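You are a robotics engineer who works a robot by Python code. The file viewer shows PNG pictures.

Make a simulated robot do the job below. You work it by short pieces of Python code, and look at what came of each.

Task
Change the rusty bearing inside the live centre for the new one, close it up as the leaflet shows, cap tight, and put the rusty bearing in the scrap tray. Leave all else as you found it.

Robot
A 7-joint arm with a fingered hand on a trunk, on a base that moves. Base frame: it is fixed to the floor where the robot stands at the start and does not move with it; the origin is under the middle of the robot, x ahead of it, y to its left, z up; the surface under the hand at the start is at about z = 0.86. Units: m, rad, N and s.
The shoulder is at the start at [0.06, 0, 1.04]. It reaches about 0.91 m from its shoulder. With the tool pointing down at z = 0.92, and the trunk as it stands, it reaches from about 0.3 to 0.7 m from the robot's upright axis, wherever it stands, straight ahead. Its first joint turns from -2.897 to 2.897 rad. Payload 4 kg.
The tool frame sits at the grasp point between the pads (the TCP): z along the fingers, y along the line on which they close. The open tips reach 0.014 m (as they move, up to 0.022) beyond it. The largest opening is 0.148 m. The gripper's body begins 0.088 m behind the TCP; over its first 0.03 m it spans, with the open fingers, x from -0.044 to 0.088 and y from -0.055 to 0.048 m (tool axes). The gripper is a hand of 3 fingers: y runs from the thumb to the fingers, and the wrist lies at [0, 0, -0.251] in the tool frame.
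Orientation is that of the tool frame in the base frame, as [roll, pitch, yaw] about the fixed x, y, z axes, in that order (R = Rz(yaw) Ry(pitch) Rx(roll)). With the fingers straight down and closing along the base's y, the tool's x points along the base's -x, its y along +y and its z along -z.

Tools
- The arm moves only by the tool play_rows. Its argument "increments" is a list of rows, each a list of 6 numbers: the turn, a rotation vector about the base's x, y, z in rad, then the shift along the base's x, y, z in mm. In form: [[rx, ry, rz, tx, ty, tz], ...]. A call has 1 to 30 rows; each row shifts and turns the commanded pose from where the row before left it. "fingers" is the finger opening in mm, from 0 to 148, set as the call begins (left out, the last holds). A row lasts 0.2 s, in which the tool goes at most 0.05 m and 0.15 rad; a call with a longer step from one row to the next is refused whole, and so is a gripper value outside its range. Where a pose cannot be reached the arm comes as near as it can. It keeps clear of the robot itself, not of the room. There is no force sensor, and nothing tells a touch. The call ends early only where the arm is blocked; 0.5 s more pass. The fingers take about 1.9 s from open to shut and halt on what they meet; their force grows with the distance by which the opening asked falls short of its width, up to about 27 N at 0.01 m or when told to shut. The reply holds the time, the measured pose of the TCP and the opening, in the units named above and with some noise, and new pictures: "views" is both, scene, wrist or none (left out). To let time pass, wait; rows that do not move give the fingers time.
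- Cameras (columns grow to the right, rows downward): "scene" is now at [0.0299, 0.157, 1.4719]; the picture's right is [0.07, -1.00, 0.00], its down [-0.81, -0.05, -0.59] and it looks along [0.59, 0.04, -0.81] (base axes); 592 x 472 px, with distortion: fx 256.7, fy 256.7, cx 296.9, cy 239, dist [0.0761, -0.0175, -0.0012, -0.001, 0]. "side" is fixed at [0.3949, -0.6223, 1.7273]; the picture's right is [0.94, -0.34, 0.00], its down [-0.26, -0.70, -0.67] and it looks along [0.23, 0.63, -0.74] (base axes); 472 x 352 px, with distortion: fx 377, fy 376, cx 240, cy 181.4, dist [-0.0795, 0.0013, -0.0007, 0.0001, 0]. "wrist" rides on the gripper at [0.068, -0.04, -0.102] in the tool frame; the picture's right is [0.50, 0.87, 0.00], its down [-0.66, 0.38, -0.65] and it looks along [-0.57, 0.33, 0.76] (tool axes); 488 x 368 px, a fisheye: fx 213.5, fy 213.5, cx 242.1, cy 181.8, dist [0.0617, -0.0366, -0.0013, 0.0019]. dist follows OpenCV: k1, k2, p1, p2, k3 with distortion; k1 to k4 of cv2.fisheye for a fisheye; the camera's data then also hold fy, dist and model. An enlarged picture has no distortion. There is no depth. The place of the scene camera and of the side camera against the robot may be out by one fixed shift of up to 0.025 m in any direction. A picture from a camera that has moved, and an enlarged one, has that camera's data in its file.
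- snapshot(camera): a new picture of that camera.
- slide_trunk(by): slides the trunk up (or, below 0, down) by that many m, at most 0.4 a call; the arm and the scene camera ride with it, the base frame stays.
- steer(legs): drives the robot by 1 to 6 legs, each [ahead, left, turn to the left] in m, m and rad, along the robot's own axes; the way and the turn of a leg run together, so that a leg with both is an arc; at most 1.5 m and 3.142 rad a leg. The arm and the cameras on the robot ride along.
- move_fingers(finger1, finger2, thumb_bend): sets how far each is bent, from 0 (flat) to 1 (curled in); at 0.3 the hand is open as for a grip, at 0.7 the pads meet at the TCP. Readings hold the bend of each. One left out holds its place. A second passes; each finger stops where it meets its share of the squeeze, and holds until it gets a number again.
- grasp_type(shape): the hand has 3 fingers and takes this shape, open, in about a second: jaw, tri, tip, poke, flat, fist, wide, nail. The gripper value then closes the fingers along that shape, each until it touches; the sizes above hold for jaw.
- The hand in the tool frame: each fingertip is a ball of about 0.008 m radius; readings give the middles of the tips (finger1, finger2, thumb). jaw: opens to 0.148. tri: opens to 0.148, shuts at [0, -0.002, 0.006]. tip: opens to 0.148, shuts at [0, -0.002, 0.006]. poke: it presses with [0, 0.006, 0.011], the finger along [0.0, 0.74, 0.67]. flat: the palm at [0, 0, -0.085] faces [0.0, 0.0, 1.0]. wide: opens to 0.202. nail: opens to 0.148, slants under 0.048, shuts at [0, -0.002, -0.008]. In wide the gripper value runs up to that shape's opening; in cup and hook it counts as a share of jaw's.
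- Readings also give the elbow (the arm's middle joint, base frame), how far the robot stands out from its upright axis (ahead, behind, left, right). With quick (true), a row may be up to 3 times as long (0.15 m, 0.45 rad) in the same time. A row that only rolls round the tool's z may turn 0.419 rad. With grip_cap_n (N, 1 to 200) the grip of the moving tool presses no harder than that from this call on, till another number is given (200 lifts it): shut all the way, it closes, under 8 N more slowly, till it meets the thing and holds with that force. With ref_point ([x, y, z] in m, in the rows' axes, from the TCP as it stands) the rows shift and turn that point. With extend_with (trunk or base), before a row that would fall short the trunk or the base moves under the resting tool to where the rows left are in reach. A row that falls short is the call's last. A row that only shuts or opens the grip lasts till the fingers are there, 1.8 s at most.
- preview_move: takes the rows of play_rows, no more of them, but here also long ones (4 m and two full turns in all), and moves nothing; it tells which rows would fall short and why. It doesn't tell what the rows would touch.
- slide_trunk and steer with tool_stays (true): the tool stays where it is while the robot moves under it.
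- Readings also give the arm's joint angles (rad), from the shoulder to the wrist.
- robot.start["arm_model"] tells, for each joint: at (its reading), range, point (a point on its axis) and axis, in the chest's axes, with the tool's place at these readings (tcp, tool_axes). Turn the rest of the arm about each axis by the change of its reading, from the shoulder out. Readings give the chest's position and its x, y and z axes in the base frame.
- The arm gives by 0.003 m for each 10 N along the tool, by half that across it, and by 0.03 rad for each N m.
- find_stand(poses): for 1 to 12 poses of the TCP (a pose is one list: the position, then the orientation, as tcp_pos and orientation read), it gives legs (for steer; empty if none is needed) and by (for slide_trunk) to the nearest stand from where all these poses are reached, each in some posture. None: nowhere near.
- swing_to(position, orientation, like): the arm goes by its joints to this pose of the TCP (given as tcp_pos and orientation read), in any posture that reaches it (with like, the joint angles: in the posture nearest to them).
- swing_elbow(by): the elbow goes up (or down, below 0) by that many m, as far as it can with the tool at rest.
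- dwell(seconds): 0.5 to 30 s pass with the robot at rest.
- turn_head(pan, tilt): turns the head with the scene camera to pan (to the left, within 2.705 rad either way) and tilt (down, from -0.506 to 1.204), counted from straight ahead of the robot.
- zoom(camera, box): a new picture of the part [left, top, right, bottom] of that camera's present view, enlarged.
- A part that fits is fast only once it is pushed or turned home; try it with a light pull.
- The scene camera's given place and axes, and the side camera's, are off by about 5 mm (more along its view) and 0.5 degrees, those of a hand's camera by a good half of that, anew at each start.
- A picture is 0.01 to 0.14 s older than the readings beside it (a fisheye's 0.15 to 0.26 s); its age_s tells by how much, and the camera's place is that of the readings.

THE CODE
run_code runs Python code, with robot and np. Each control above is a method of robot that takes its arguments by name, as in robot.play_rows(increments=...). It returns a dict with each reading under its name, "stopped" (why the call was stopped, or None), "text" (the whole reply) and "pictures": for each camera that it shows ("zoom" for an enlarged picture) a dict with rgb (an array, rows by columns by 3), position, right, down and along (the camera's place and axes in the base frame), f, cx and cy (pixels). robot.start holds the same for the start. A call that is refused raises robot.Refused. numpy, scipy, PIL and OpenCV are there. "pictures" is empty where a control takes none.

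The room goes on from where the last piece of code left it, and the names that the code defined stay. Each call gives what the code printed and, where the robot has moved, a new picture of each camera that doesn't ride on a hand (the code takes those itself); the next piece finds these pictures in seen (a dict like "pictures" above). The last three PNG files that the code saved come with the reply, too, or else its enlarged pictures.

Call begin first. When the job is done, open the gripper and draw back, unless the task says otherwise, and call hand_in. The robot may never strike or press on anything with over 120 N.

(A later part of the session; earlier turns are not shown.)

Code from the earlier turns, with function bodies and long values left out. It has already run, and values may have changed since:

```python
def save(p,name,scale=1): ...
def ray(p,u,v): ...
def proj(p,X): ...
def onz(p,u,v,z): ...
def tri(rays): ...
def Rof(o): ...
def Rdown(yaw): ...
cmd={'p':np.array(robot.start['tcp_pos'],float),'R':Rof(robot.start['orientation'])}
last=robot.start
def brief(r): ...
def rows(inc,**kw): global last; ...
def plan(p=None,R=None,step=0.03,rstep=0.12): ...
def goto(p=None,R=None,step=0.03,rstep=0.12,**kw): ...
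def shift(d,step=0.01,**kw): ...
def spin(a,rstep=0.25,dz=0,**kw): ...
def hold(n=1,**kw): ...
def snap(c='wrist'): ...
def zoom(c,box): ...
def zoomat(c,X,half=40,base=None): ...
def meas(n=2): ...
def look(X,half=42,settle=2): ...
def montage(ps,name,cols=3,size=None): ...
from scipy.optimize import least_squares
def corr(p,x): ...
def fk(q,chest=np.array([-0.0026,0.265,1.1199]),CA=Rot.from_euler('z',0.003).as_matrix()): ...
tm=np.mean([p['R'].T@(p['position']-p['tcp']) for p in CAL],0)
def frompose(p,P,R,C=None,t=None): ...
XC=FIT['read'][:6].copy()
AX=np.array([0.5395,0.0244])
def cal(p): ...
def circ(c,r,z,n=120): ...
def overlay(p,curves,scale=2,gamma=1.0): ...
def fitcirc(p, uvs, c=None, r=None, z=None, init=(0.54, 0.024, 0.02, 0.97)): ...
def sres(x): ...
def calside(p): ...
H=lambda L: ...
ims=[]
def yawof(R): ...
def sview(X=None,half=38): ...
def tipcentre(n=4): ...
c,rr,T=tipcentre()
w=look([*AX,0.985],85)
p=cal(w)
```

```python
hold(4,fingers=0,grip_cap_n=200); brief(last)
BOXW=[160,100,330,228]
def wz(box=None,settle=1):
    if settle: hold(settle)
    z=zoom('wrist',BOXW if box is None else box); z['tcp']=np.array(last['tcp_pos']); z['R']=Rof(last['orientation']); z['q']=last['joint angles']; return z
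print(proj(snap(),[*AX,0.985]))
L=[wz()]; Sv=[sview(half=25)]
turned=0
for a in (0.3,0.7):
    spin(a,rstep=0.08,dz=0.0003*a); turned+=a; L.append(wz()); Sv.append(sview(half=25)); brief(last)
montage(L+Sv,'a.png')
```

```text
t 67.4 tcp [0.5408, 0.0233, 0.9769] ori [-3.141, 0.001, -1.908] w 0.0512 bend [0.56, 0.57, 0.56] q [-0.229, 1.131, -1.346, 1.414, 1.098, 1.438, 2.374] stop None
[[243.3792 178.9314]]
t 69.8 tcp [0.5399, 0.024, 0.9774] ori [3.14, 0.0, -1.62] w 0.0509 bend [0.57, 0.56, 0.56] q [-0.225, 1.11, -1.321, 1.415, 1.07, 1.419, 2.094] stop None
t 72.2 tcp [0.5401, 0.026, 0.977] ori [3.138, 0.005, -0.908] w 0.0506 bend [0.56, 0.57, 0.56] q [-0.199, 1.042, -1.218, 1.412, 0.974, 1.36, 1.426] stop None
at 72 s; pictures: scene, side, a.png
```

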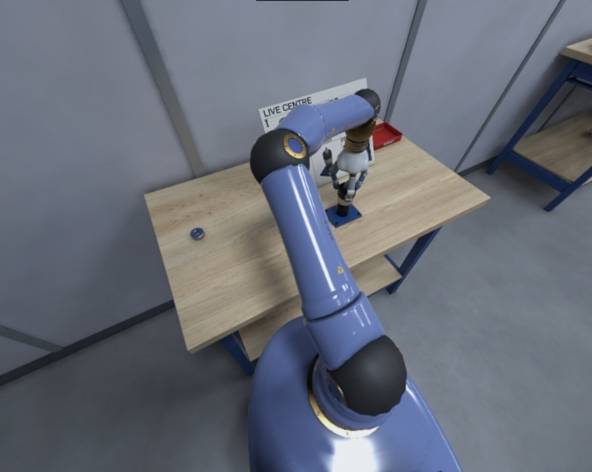

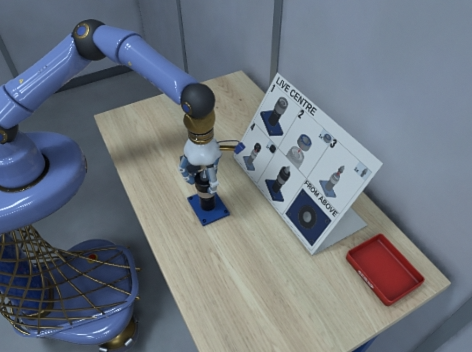

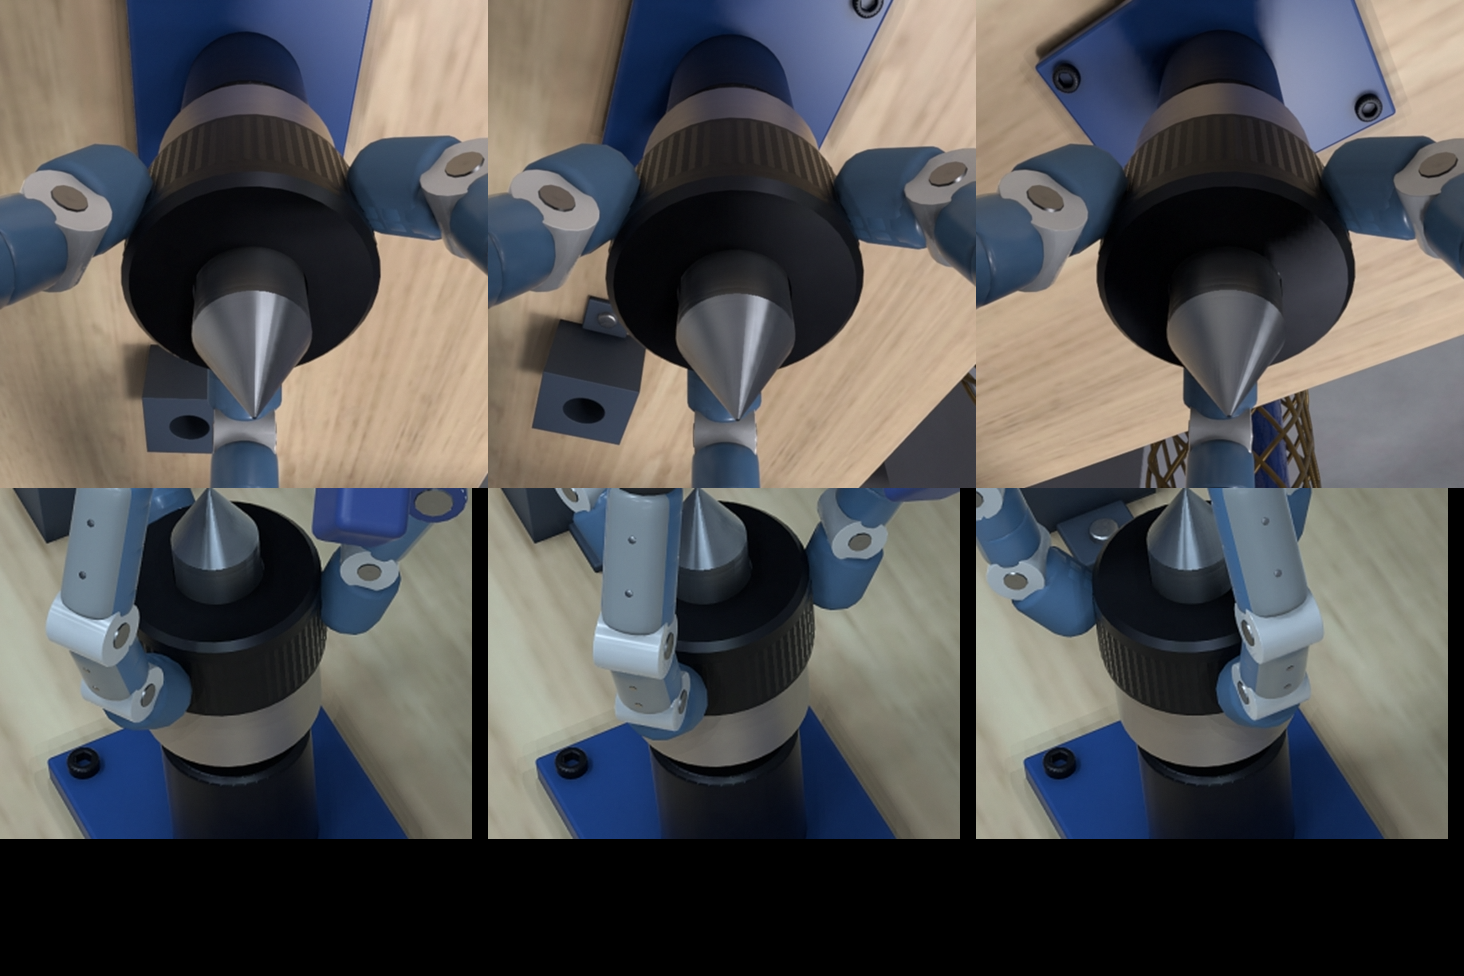

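```python
from scipy.ndimage import map_coordinates, gaussian_filter
def intool(p): return corr(frompose(p,np.zeros(3),np.eye(3)),XC)
def samp(p,X,sig=0.7):
    g=p['rgb'].astype(float)
    uv=proj(p,X.reshape(-1,3))
    out=np.stack([map_coordinates(gaussian_filter(g[...,c],sig),[uv[:,1],uv[:,0]],order=1,mode='nearest') for c in range(3)],-1)
    return out.reshape(X.shape[:-1]+(3,))
def edgefit(p,c,r,z,angs,free='xyz',win=(6,3,2),minmag=2.0,sig=0.8):
    g=np.stack([gaussian_filter(np.log(p['rgb'][...,k].astype(float)+12),sig) for k in range(3)],-1)*50
    st=dict(x=c[0],y=c[1],z=z,r=r)
    def pts(s,a): return proj(p,np.c_[s['x']+s['r']*np.cos(a),s['y']+s['r']*np.sin(a),np.full(len(a),s['z'])])
    angs=np.array(angs)
    for w in win:
        uv=pts(st,angs); t=pts(st,angs+1e-3)-uv; t/=np.linalg.norm(t,axis=1)[:,None]; n=np.c_[t[:,1],-t[:,0]]
        d=np.arange(-w-0.5,w+0.51,0.25); Q=uv[:,None]+d[None,:,None]*n[:,None]
        prof=np.stack([map_coordinates(g[...,k],[Q[...,1],Q[...,0]],order=3,mode='nearest') for k in range(3)],-1)
        gr=np.linalg.norm(prof[:,4:]-prof[:,:-4],axis=-1); j=gr.argmax(1); mag=gr.max(1); E=uv+d[2:-2][j][:,None]*n
        ok=(mag>minmag)&(j>0)&(j<gr.shape[1]-1)
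        def f(x):
            s=dict(st); s.update(zip(free,x)); return ((pts(s,angs)-E)*n).sum(1)[ok]
        s=least_squares(f,[st[k] for k in free],x_scale=1e-4,loss='soft_l1',f_scale=0.4); st.update(zip(free,s.x))
    return np.array([st['x'],st['y'],st['z'],st['r']]),float(np.median(np.abs(s.fun))),int(ok.sum())
A0=np.arctan2(tm[1],tm[0])  # azimuth of the camera in the tool frame
def capfit(w,z0=-0.008,c0=(0,0)):
    p=intool(w); a=A0+np.r_[np.linspace(-1.0,1.0,40)]
    a=A0+np.linspace(-1.9,1.9,80)
    return edgefit(p,c0,0.0265,z0,a,free='xyz',win=(8,4,2),minmag=1.0)
def knurl(w,f):
    p=intool(w); a=A0+np.linspace(-0.9,0.9,720); zz=f[2]+np.linspace(0.004,0.024,60)
    X=np.stack([f[0]+0.0282*np.cos(a)[None]+0*zz[:,None],f[1]+0.0282*np.sin(a)[None]+0*zz[:,None],zz[:,None]+0*a[None]],-1)
    return samp(p,X,0.5)
K=[];O=[]
for w in L:
    f,e,n=capfit(w); print(f,e,n); k=knurl(w,f); K.append(np.clip((k-k.mean())*5+128,0,255).astype(np.uint8)); O.append(overlay(intool(w),[circ(f,0.0265,f[2])],1,0.6))
save(np.vstack(K),'a.png',2); montage(O,'b.png')
```

```text
[ 0.001   0.0013 -0.0081  0.0265] 0.15509400272998447 77
[ 0.0012 -0.0004 -0.0113  0.0265] 0.6006603389525991 59
[ 0.0015  0.0005 -0.0097  0.0265] 0.3594739610414939 65
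at 72 s; pictures: a.png, b.png
```

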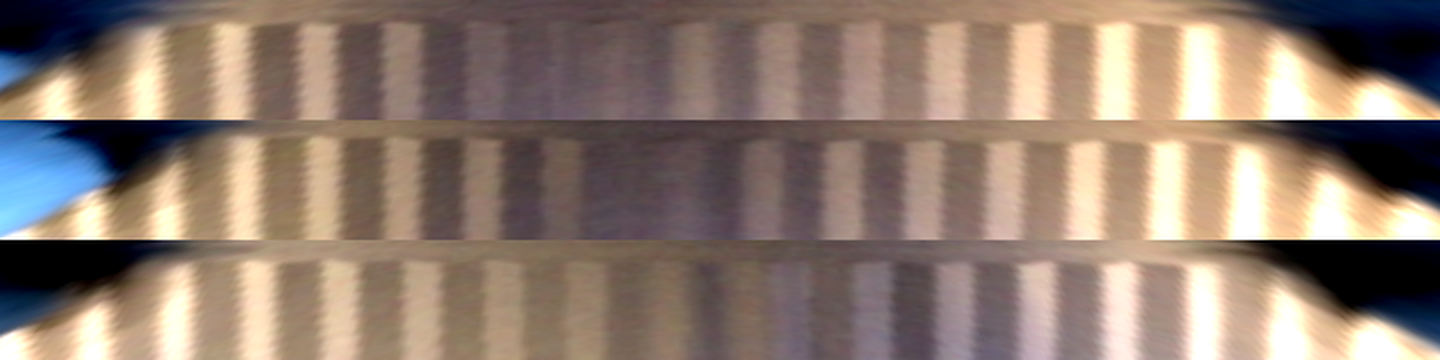

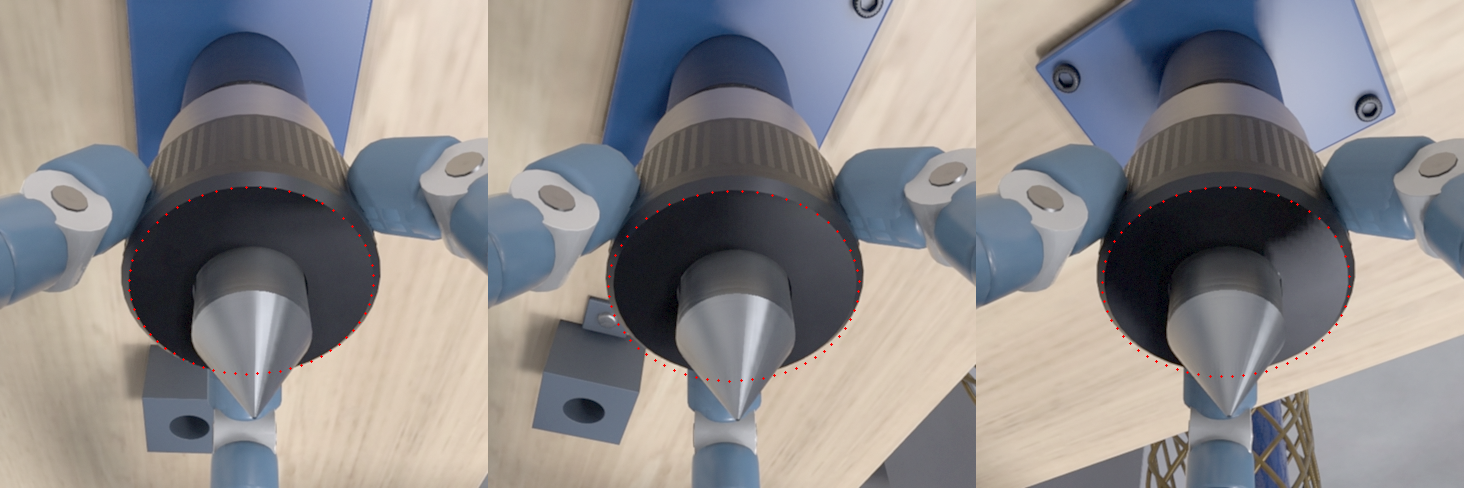

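```python
def capfit2(w,z0=-0.0057,c0=(0.001,0.0005),free='xy'):
    p=intool(w); a=A0+np.r_[np.linspace(-0.7,0.7,30),np.linspace(1.3,2.4,20),-np.linspace(1.3,2.4,20)]
    return edgefit(p,c0,0.0281,z0,a,free=free,win=(6,3,2),minmag=1.0)
def kphase(w,f):
    p=intool(w); a=np.linspace(-0.7,0.7,560); zz=f[2]+np.linspace(0.008,0.02,40)
    X=np.stack([f[0]+0.0282*np.cos(A0+a)[None]+0*zz[:,None],f[1]+0.0282*np.sin(A0+a)[None]+0*zz[:,None],zz[:,None]+0*a[None]],-1)
    k=samp(p,X,0.5); s=k.mean((0,2)); s=s-gaussian_filter(s,30)
    ph=[np.angle((s*np.exp(-60j*a))[m].sum())/60 for m in (a<-0.25,a>0.25)]
    return np.round(ph,3),np.clip((k-k.mean())*5+128,0,255).astype(np.uint8)
def slip_test(n,da,dz=0):
    K=[]
    for i in range(n+1):
        if i: spin(da,dz=dz)
        w=wz(settle=2); f,e,m=capfit2(w); ph,k=kphase(w,f); K.append(k); print(i,f,round(e,2),m,'phase',ph,'yaw',last['orientation'][2],'bend',last['bend'])
    return K
K=slip_test(4,0.026); turned+=0.104
save(np.vstack(K),'a.png',2)
```

```text
0 [ 0.0011  0.0011 -0.0057  0.0281] 0.47 64 phase [-0.029  0.027] yaw -0.91 bend [0.56, 0.57, 0.56]
1 [ 0.0012  0.0009 -0.0057  0.0281] 0.41 64 phase [-0.029  0.029] yaw -0.88 bend [0.56, 0.57, 0.56]
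2 [ 0.0012  0.0008 -0.0057  0.0281] 0.74 68 phase [-0.036  0.021] yaw -0.855 bend [0.56, 0.57, 0.56]
3 [ 0.0007  0.0009 -0.0057  0.0281] 0.79 66 phase [-0.049  0.005] yaw -0.835 bend [0.56, 0.57, 0.56]
4 [ 0.0008  0.0008 -0.0057  0.0281] 0.81 66 phase [-0.048  0.005] yaw -0.806 bend [0.56, 0.57, 0.56]
at 77 s; pictures: scene, side, a.png
```

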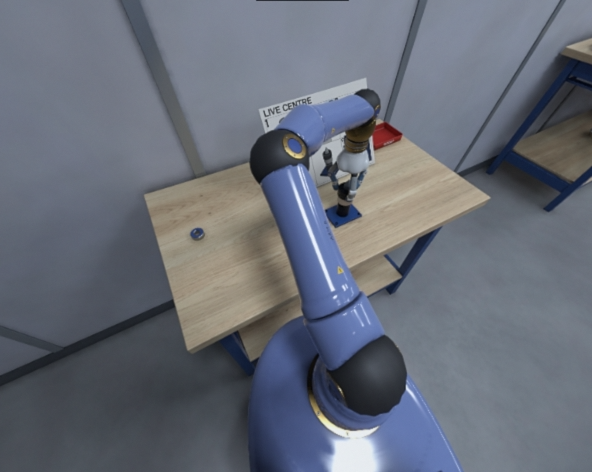

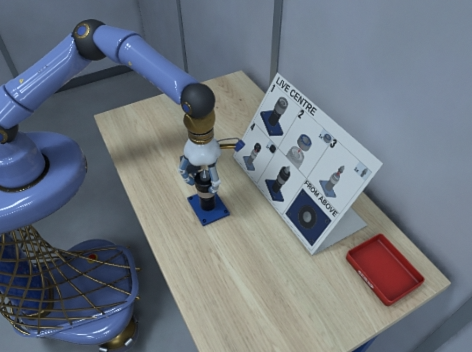

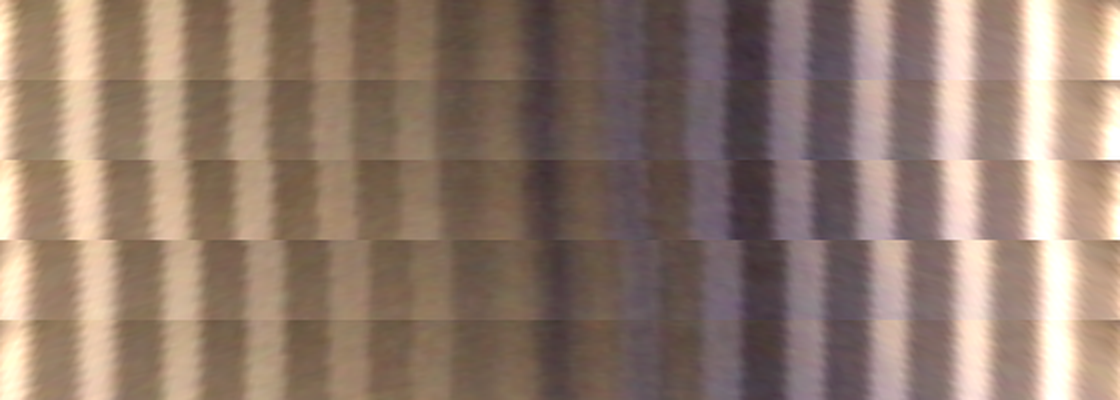

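```python
def capz(q,z0=0.9578,win=(6,3,2)):
    a0=np.arctan2(q['position'][1]-AX[1],q['position'][0]-AX[0])
    return edgefit(q,AX,0.0283,z0,a0+np.linspace(-0.9,0.9,60),free='z',win=win,minmag=6)
print('before',capz(Sv[0]))
Sv2=[]
for a in (1.0,1.05,1.05):
    spin(a,rstep=0.12,dz=0.0003*a); turned+=a; hold(1); q=sview(half=25); Sv2.append(q); brief(last); print(turned,capz(q))
montage([Sv[0]]+Sv2,'a.png',cols=2,size=700)
```

```text
before (array([0.5395, 0.0244, 0.957 , 0.0283]), 0.2581490435518091, 46)
t 79.1 tcp [0.5386, 0.0261, 0.9783] ori [-3.141, 0.006, 0.196] w 0.0508 bend [0.56, 0.57, 0.56] q [-0.141, 0.93, -1.044, 1.419, 0.812, 1.26, 0.4] stop None
2.104 (array([0.5395, 0.0244, 0.9575, 0.0283]), 0.23415229162310452, 47)
t 81.5 tcp [0.5376, 0.0251, 0.9789] ori [-3.141, 0.006, 1.247] w 0.0508 bend [0.56, 0.57, 0.56] q [-0.059, 0.84, -0.855, 1.422, 0.648, 1.176, -0.557] stop None
3.154 (array([0.5395, 0.0244, 0.9576, 0.0283]), 0.2415543402751942, 40)
t 83.9 tcp [0.5398, 0.0238, 0.9803] ori [-3.138, 0.003, 2.292] w 0.0507 bend [0.56, 0.57, 0.56] q [0.049, 0.768, -0.656, 1.419, 0.485, 1.119, -1.504] stop None
4.204 (array([0.5395, 0.0244, 0.958 , 0.0283]), 0.2606870807810561, 47)
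at 84 s; pictures: scene, side, a.png
```

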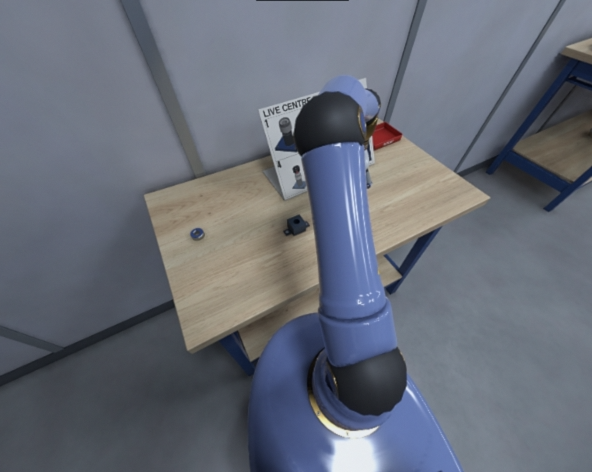

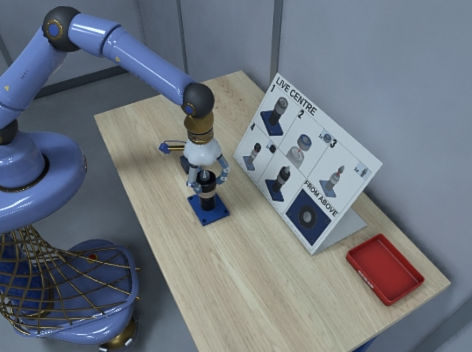

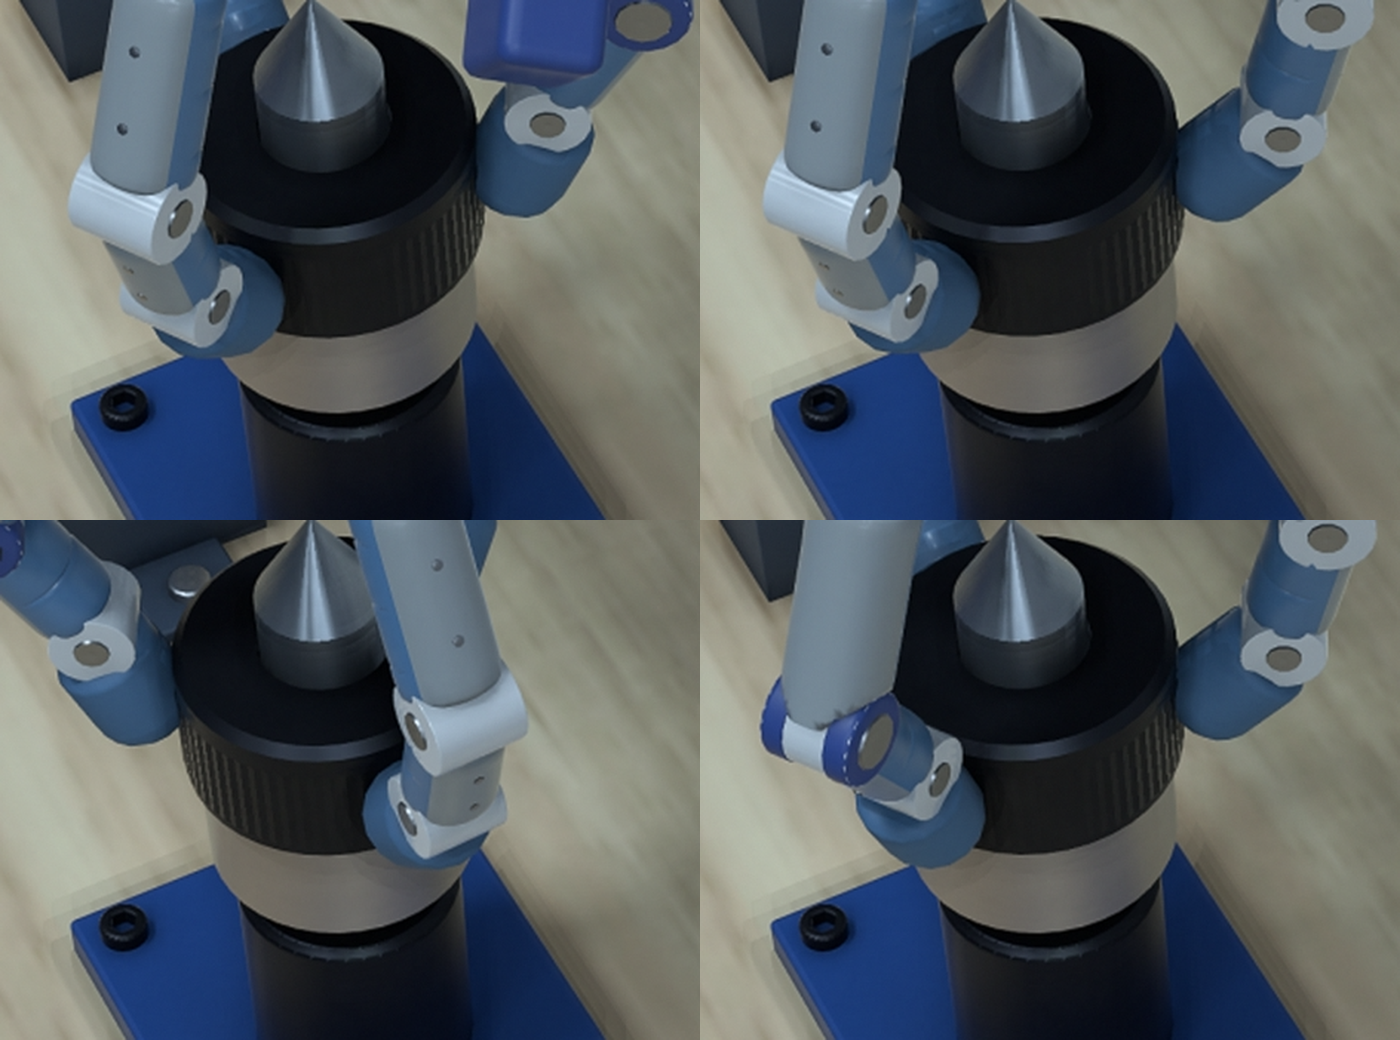

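```python
spin(1.05,rstep=0.12,dz=0.00025); turned+=1.05; hold(1); q=sview(half=25); brief(last); print(turned,capz(q))
shift([0,0,0.002],step=0.001); hold(2); q2=sview(half=25); brief(last); print(capz(q2,0.959),cmd['p'])
montage([q,q2],'a.png',cols=2,size=700)
```

```text
t 86.3 tcp [0.54, 0.0232, 0.9795] ori [-3.141, 0.0, -2.938] w 0.0507 bend [0.56, 0.57, 0.56] q [0.194, 0.712, -0.414, 1.417, 0.305, 1.077, -2.44] stop None
5.254 (array([0.5395, 0.0244, 0.9581, 0.0283]), 0.24908335251065417, 38)
t 87.3 tcp [0.54, 0.0233, 0.9797] ori [3.14, 0.0, -2.937] w 0.0507 bend [0.56, 0.57, 0.56] q [0.194, 0.71, -0.414, 1.419, 0.304, 1.075, -2.442] stop None
(array([0.5395, 0.0244, 0.9581, 0.0283]), 0.24295640112691436, 39) [0.5395 0.0244 0.9825]
at 87 s; pictures: scene, side, a.png
```

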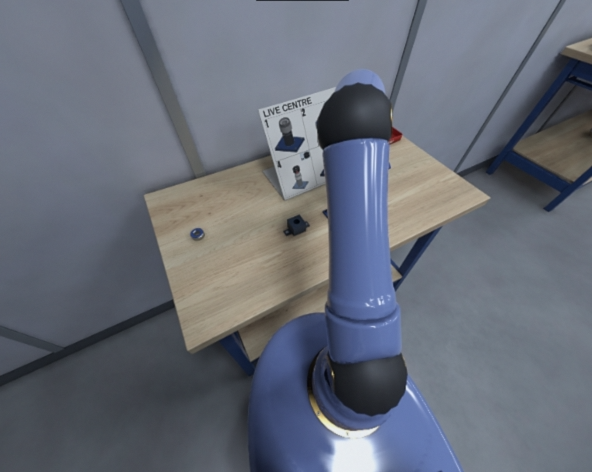

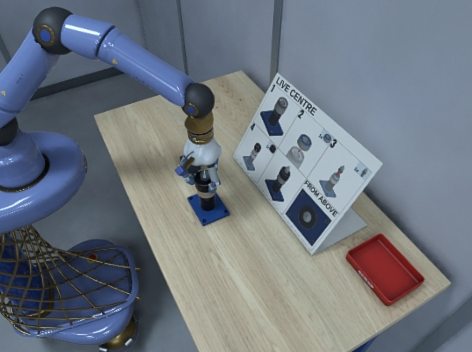

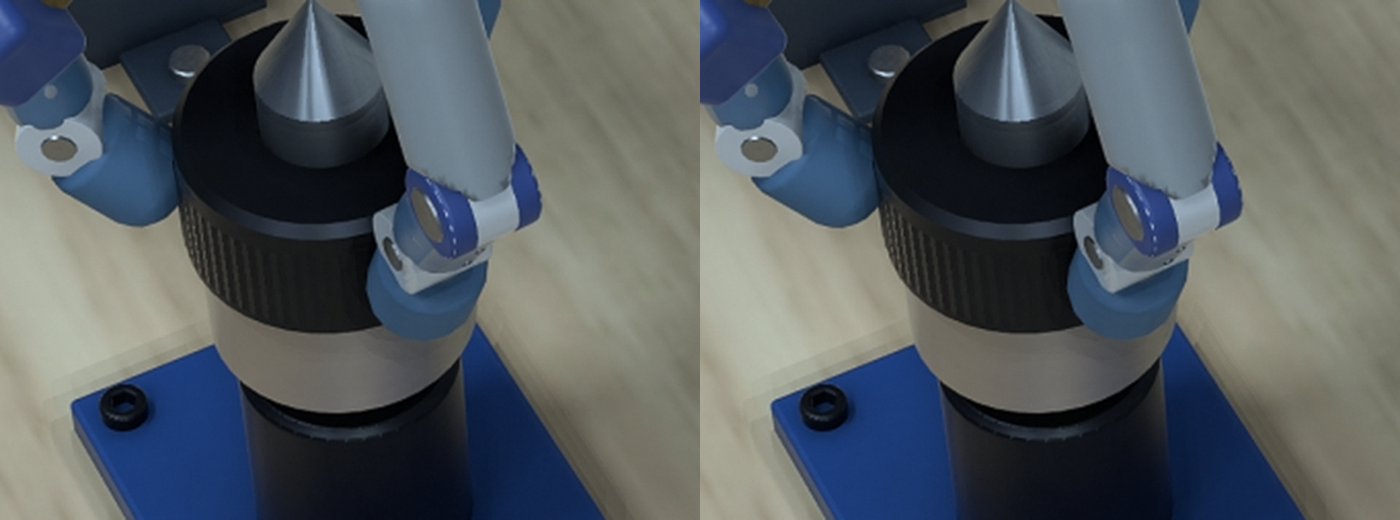

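```python
goto([*AX,0.980],step=0.002); hold(4,fingers=75); spin(-5.25,rstep=0.3); hold(2); brief(last)
hold(2,fingers=60); hold(3,fingers=0,grip_cap_n=8); hold(4,fingers=0,grip_cap_n=200); brief(last)
shift([0,0,0.0012],step=0.001)
Sv2=[]
for a in (0.52,)*10:
    spin(a,rstep=0.13,dz=0.00024*a); turned+=a; hold(1); q=sview(half=25); Sv2.append(q); f=capz(q,0.957+0.00024*turned+0.0004,win=(8,3,2)); print(round(turned,2),f,last['tcp_pos'],cmd['p'][2])
    if f[0][2]>0.957+0.00024*turned+0.0007: print('free?'); break
montage(Sv2[-2:],'a.png',cols=2,size=700)
```

```text
t 95.1 tcp [0.5392, 0.0241, 0.9789] ori [-3.14, 0.002, -1.905] w 0.0746 bend [0.5, 0.5, 0.5] q [-0.232, 1.134, -1.356, 1.422, 1.108, 1.443, 2.361] stop None
t 98.7 tcp [0.5396, 0.0246, 0.9779] ori [-3.137, 0.002, -1.904] w 0.0518 bend [0.57, 0.57, 0.56] q [-0.232, 1.134, -1.356, 1.424, 1.108, 1.442, 2.36] stop None
5.77 (array([0.5395, 0.0244, 0.9584, 0.0283]), 0.49663040725817453, 38) [0.5399, 0.0239, 0.9783] 0.9813247999999999
6.29 (array([0.5395, 0.0244, 0.9583, 0.0283]), 0.23228153226708628, 36) [0.5399, 0.0242, 0.9784] 0.9814495999999999
6.81 (array([0.5395, 0.0244, 0.9586, 0.0283]), 0.25180178136271436, 57) [0.5399, 0.0244, 0.9786] 0.9815744
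7.33 (array([0.5395, 0.0244, 0.9588, 0.0283]), 0.2564764619301857, 47) [0.5402, 0.0254, 0.9789] 0.9816992
7.85 (array([0.5395, 0.0244, 0.9589, 0.0283]), 0.4805538609148991, 41) [0.54, 0.0253, 0.9791] 0.981824
8.37 (array([0.5395, 0.0244, 0.9588, 0.0283]), 0.24721620629465088, 39) [0.5398, 0.0251, 0.9792] 0.9819488000000001
8.89 (array([0.5395, 0.0244, 0.959 , 0.0283]), 0.24580330335991002, 57) [0.5397, 0.0251, 0.9794] 0.9820736000000001
9.41 (array([0.5395, 0.0244, 0.9591, 0.0283]), 0.4982691982016258, 48) [0.5388, 0.0236, 0.9796] 0.9821984000000001
9.93 (array([0.5395, 0.0244, 0.9594, 0.0283]), 0.5220631699320484, 45) [0.5388, 0.0236, 0.9796] 0.9823232000000002
10.45 (array([0.5395, 0.0244, 0.959 , 0.0283]), 0.2574936707928619, 36) [0.539, 0.0234, 0.9798] 0.9824480000000002
at 114 s; pictures: scene, side, a.png
```

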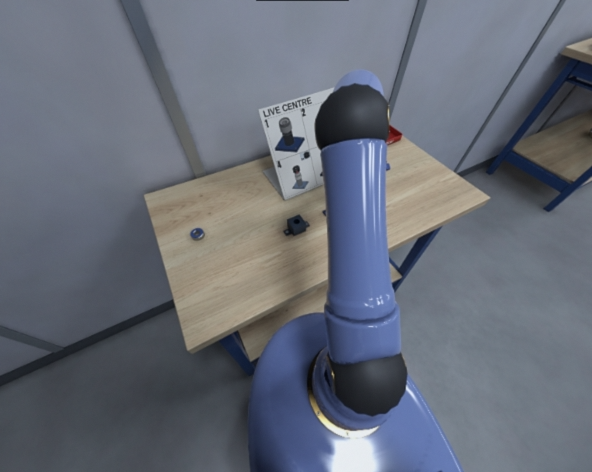

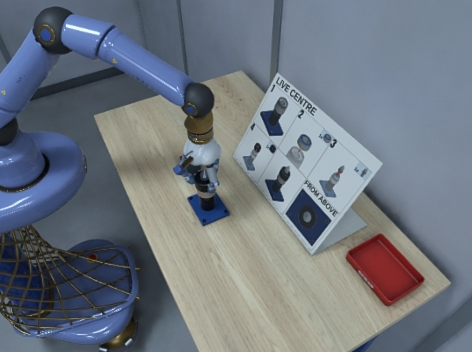

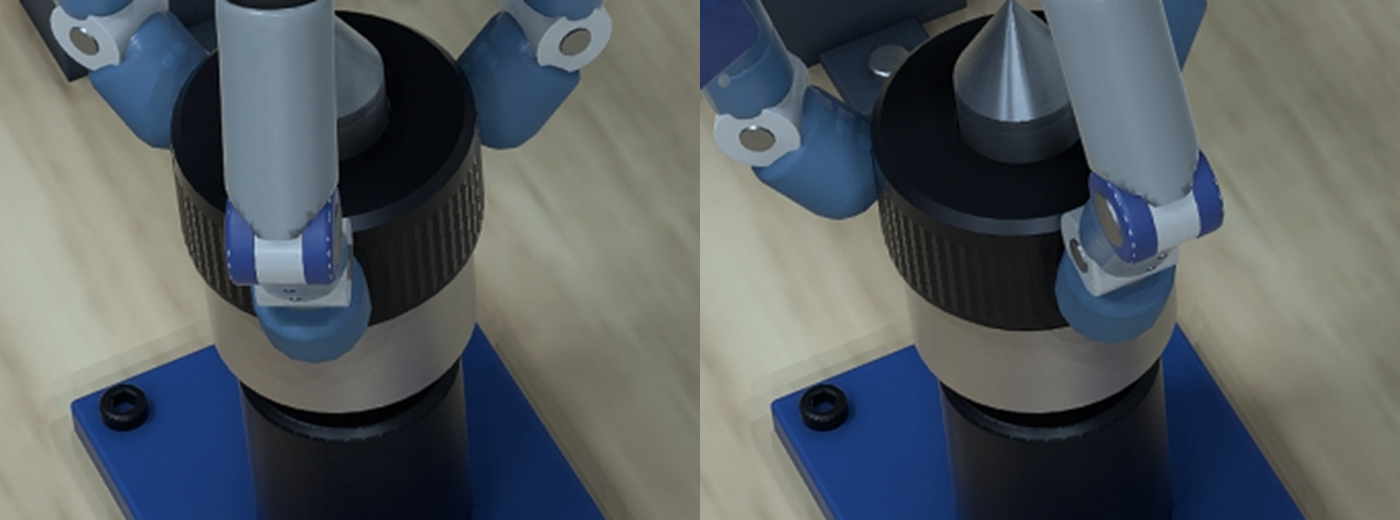

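```python
shift([0,0,0.002],step=0.001); hold(2); q2=sview(half=25); brief(last); print(capz(q2,0.960,win=(8,3,2)),cmd['p'])
w=wz(); montage([q2,w],'a.png',cols=2,size=700)
```

```text
t 115.4 tcp [0.5391, 0.0235, 0.98] ori [3.14, -0.004, -2.99] w 0.0519 bend [0.57, 0.57, 0.56] q [0.18, 0.714, -0.436, 1.417, 0.316, 1.082, -2.396] stop None
(array([0.5395, 0.0244, 0.959 , 0.0283]), 0.2530320096271498, 36) [0.5395 0.0244 0.9844]
at 116 s; pictures: scene, side, a.png
```

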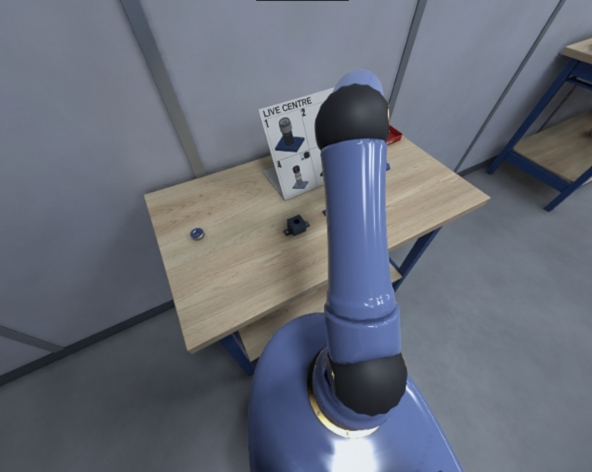

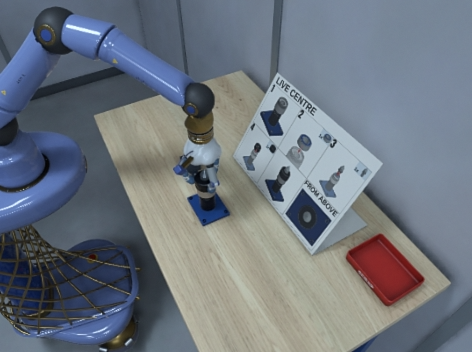

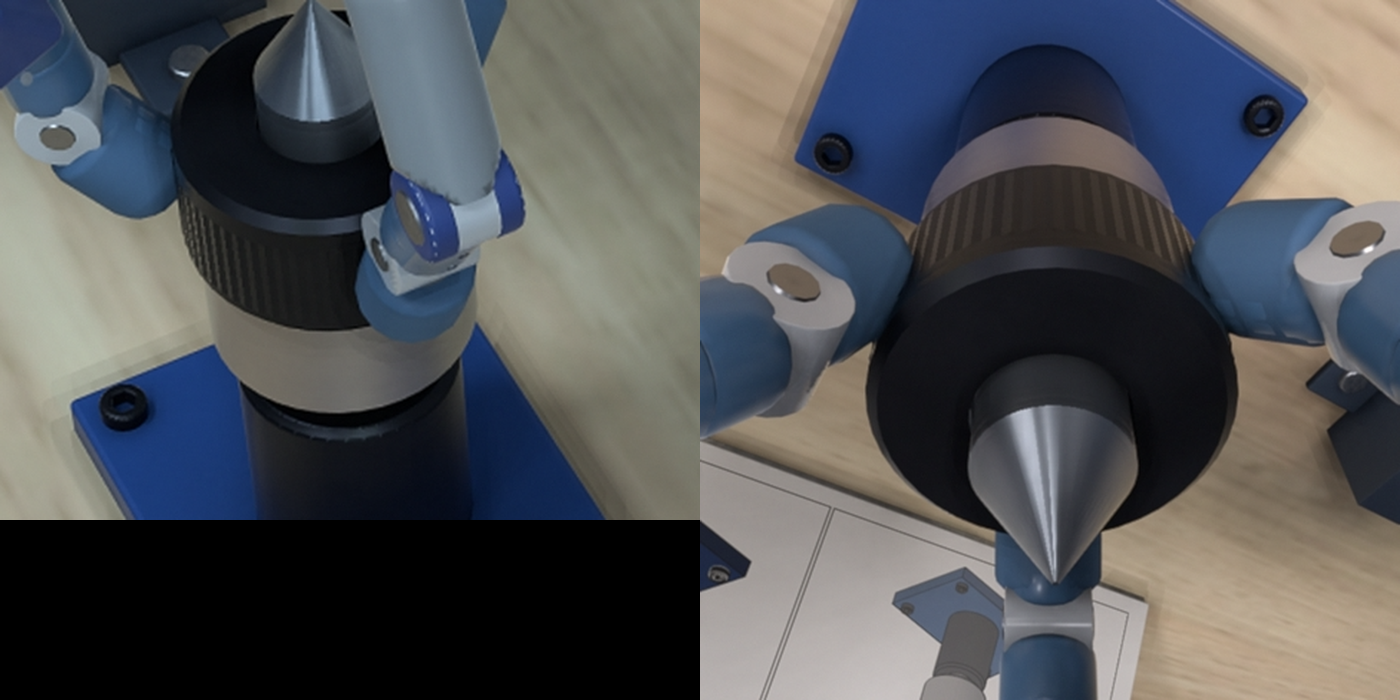

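```python
goto([*AX,0.981],step=0.002); hold(4,fingers=75); spin(-5.2,rstep=0.3); hold(2); brief(last)
hold(2,fingers=60); hold(3,fingers=0,grip_cap_n=8); hold(4,fingers=0,grip_cap_n=200); brief(last)
shift([0,0,0.0005],step=0.001)
Sv2=[]
for a in (0.52,)*10:
    spin(a,rstep=0.13,dz=0.00024*a); turned+=a; hold(1); q=sview(half=25); Sv2.append(q); f=capz(q,0.957+0.00022*turned+0.0004,win=(8,3,2)); print(round(turned,2),f,last['tcp_pos'],cmd['p'][2])
    if f[0][2]>0.957+0.00022*turned+0.0007: print('free?'); break
montage(Sv2[-2:],'a.png',cols=2,size=700)
```

```text
t 123.6 tcp [0.5395, 0.0242, 0.9782] ori [3.141, 0.0, -1.907] w 0.0751 bend [0.5, 0.5, 0.49] q [-0.232, 1.14, -1.36, 1.419, 1.11, 1.445, 2.367] stop None
t 127.1 tcp [0.5406, 0.024, 0.9781] ori [3.141, 0.003, -1.908] w 0.0527 bend [0.57, 0.57, 0.56] q [-0.232, 1.14, -1.358, 1.419, 1.11, 1.445, 2.365] stop None
10.97 (array([0.5395, 0.0244, 0.9594, 0.0283]), 0.5506890553213225, 41) [0.5405, 0.024, 0.9782] 0.9816248000000001
11.49 (array([0.5395, 0.0244, 0.959 , 0.0283]), 0.5042046207698272, 36) [0.5405, 0.0242, 0.9784] 0.9817496000000001
12.01 (array([0.5395, 0.0244, 0.9591, 0.0283]), 0.5373647421428361, 55) [0.5404, 0.0244, 0.9785] 0.9818744000000001
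12.53 (array([0.5395, 0.0244, 0.9591, 0.0283]), 0.36028845149360367, 41) [0.5404, 0.0244, 0.9786] 0.9819992000000002
13.05 (array([0.5395, 0.0244, 0.9597, 0.0283]), 0.8923256542016752, 40) [0.5394, 0.0239, 0.9783] 0.9821240000000002
13.57 (array([0.5395, 0.0244, 0.9591, 0.0283]), 0.46432049598161257, 37) [0.5393, 0.024, 0.9784] 0.9822488000000003
14.09 (array([0.5395, 0.0244, 0.9592, 0.0283]), 0.561207518106337, 52) [0.5393, 0.0239, 0.9784] 0.9823736000000003
14.61 (array([0.5395, 0.0244, 0.9591, 0.0283]), 0.3899352876009263, 40) [0.5393, 0.0236, 0.9787] 0.9824984000000003
15.13 (array([0.5395, 0.0244, 0.9595, 0.0283]), 0.7505352990391256, 38) [0.5396, 0.0237, 0.9787] 0.9826232000000004
15.65 (array([0.5395, 0.0244, 0.9591, 0.0283]), 0.3786979093807206, 36) [0.5393, 0.0245, 0.9792] 0.9827480000000004
at 142 s; pictures: scene, side, a.png
```

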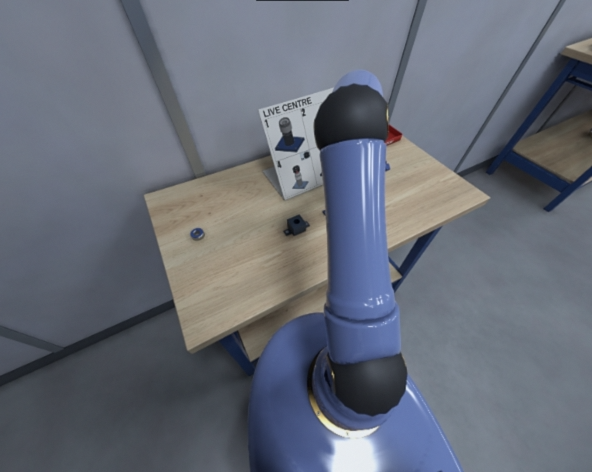

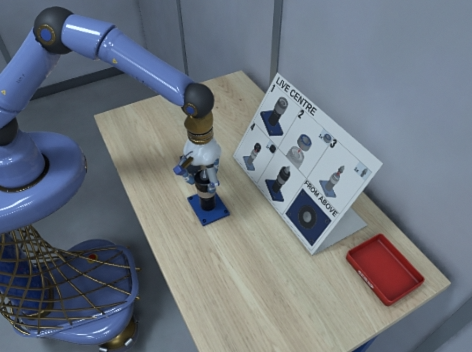

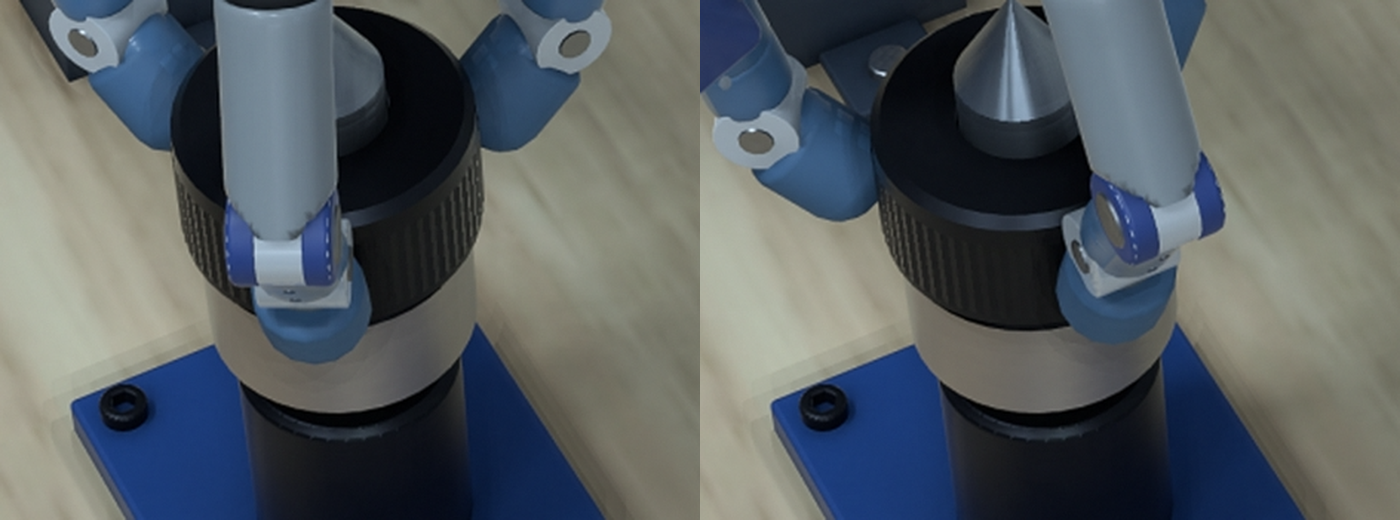

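```python
def captop(q,z0=0.987,win=(5,3,2)):
    a0=np.arctan2(q['position'][1]-AX[1],q['position'][0]-AX[0])
    best=None
    # light chamfer band between dark top and dark side
    a=a0+np.linspace(-0.9,0.9,60); zs=np.arange(z0-0.006,z0+0.008,0.0001)
    X=np.stack([AX[0]+0.0274*np.cos(a)[None]+0*zs[:,None],AX[1]+0.0274*np.sin(a)[None]+0*zs[:,None],zs[:,None]+0*a[None]],-1)
    g=samp(q,X,0.6).mean(-1); ok=g.max(0)<95
    s=np.median(g[:,ok],1); d=np.gradient(gaussian_filter(s,2)); j=d.argmin()
    return round(zs[j],4),int(ok.sum())
print('tight',captop(Sv[0]),captop(Sv[2])); print([captop(q) for q in Sv2])
shift([0,0,0.002],step=0.001); hold(2); q2=sview(half=25); brief(last); print(captop(q2),cmd['p'])
w=wz(); montage([q2,w],'a.png',cols=2,size=700)
```

```text
tight (np.float64(0.9866), 60) (np.float64(0.9867), 41)
[(np.float64(0.9897), 34), (np.float64(0.9892), 44), (np.float64(0.9893), 60), (np.float64(0.9896), 60), (np.float64(0.9901), 34), (np.float64(0.9897), 42), (np.float64(0.9899), 60), (np.float64(0.9901), 50), (np.float64(0.9907), 32), (np.float64(0.9902), 41)]
t 143.0 tcp [0.5393, 0.0245, 0.9793] ori [-3.139, 0.0, -2.989] w 0.0528 bend [0.57, 0.57, 0.56] q [0.175, 0.716, -0.443, 1.421, 0.325, 1.077, -2.403] stop None
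(np.float64(0.9901), 41) [0.5395 0.0244 0.9847]
at 143 s; pictures: scene, side, a.png
```

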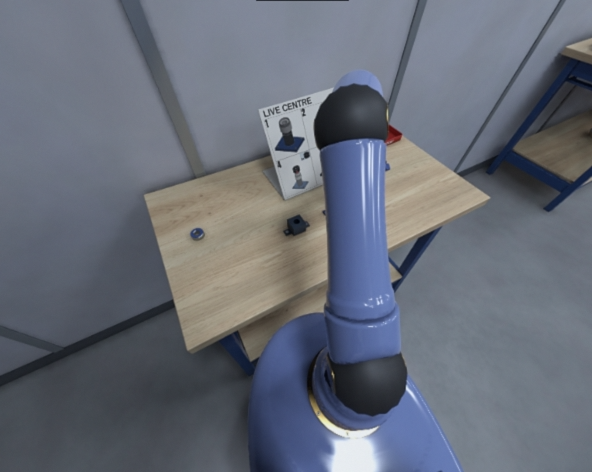

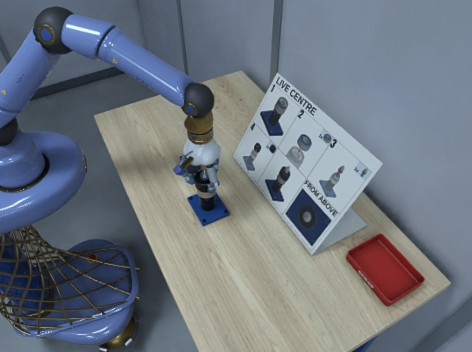

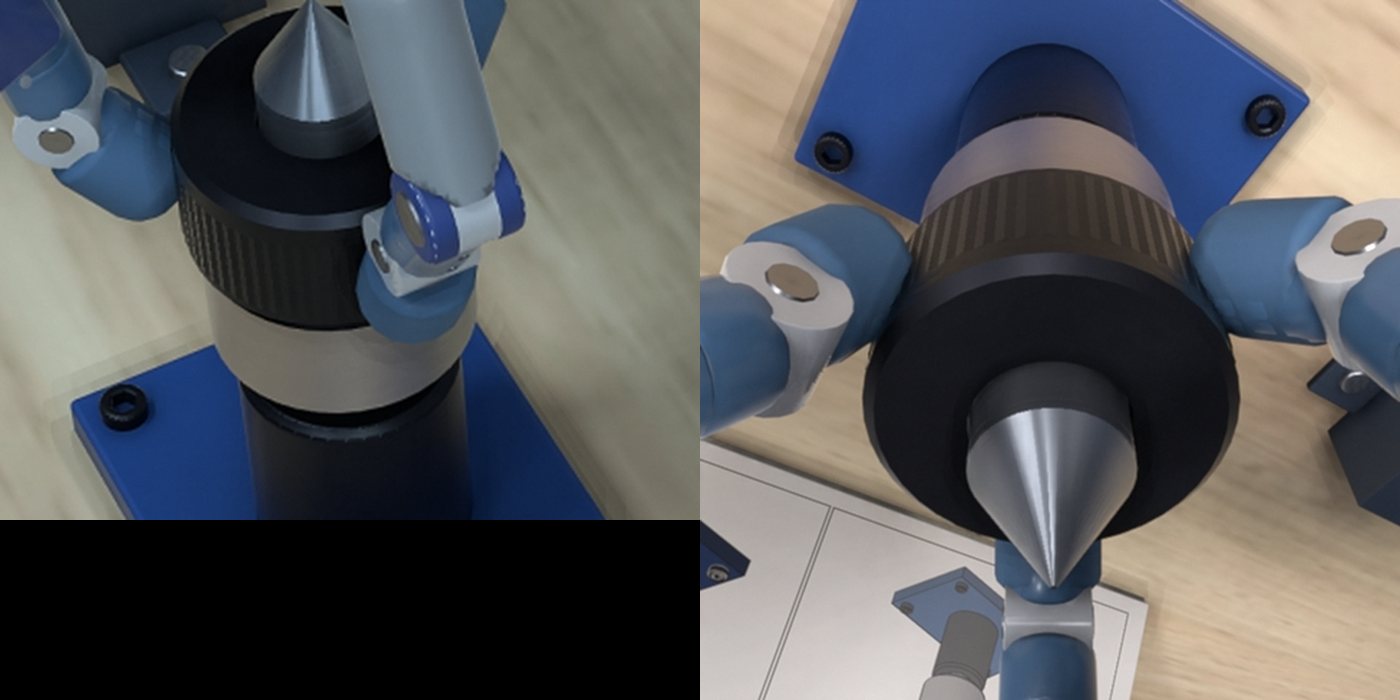

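```python
def sync(n=2):
    P,R=meas(n); d=P-cmd['p']; cmd['p']=P; return d
shift([0,0,-0.002],step=0.002); hold(4,fingers=75); print('sync',sync()); goto([*AX,0.9825],step=0.003); spin(-5.2,rstep=0.3); hold(2); brief(last)
hold(2,fingers=60); hold(3,fingers=0,grip_cap_n=8); hold(4,fingers=0,grip_cap_n=200); brief(last)
shift([0,0,0.001],step=0.001)
Sv2=[]
for a in (0.52,)*10:
    spin(a,rstep=0.13,dz=0.0003*a); turned+=a; hold(1); q=sview(half=25); Sv2.append(q); f=captop(q,0.9866+0.00023*turned); print(round(turned,2),f,last['tcp_pos'],cmd['p'][2])
    if f[0]>0.9866+0.00023*turned+0.001: print('free?'); break
shift([0,0,0.002],step=0.001); hold(2); q2=sview(half=25); brief(last); print(captop(q2,0.992),cmd['p'])
montage([Sv2[-1],q2],'a.png',cols=2,size=700)
```

```text
sync [ 0.0002  0.0006 -0.0031]
t 151.3 tcp [0.5395, 0.024, 0.9826] ori [3.14, 0.001, -1.902] w 0.0747 bend [0.5, 0.5, 0.5] q [-0.229, 1.136, -1.361, 1.412, 1.105, 1.454, 2.363] stop None
t 155.0 tcp [0.5397, 0.0237, 0.9817] ori [3.138, -0.001, -1.9] w 0.0516 bend [0.57, 0.56, 0.56] q [-0.229, 1.138, -1.36, 1.41, 1.105, 1.454, 2.363] stop None
16.17 (np.float64(0.9909), 34) [0.5397, 0.024, 0.982] 0.9836560000000001
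16.69 (np.float64(0.9904), 44) [0.5396, 0.0242, 0.9822] 0.9838120000000001
17.21 (np.float64(0.9906), 60) [0.5399, 0.025, 0.9821] 0.9839680000000002
17.73 (np.float64(0.991), 60) [0.5396, 0.0251, 0.9823] 0.9841240000000002
18.25 (np.float64(0.9914), 33) [0.5394, 0.0252, 0.9823] 0.9842800000000003
18.77 (np.float64(0.9909), 42) [0.5394, 0.025, 0.9824] 0.9844360000000003
19.29 (np.float64(0.9912), 60) [0.5386, 0.0246, 0.9824] 0.9845920000000004
19.81 (np.float64(0.9917), 50) [0.5386, 0.0244, 0.9825] 0.9847480000000004
20.33 (np.float64(0.9919), 34) [0.5389, 0.0242, 0.9827] 0.9849040000000004
20.85 (np.float64(0.9915), 40) [0.5394, 0.0245, 0.982] 0.9850600000000005
t 170.9 tcp [0.5394, 0.0246, 0.9823] ori [-3.141, -0.004, -2.988] w 0.0518 bend [0.57, 0.57, 0.56] q [0.182, 0.71, -0.436, 1.414, 0.316, 1.087, -2.4] stop None
(np.float64(0.9915), 40) [0.5395 0.0244 0.9871]
at 171 s; pictures: scene, side, a.png
```

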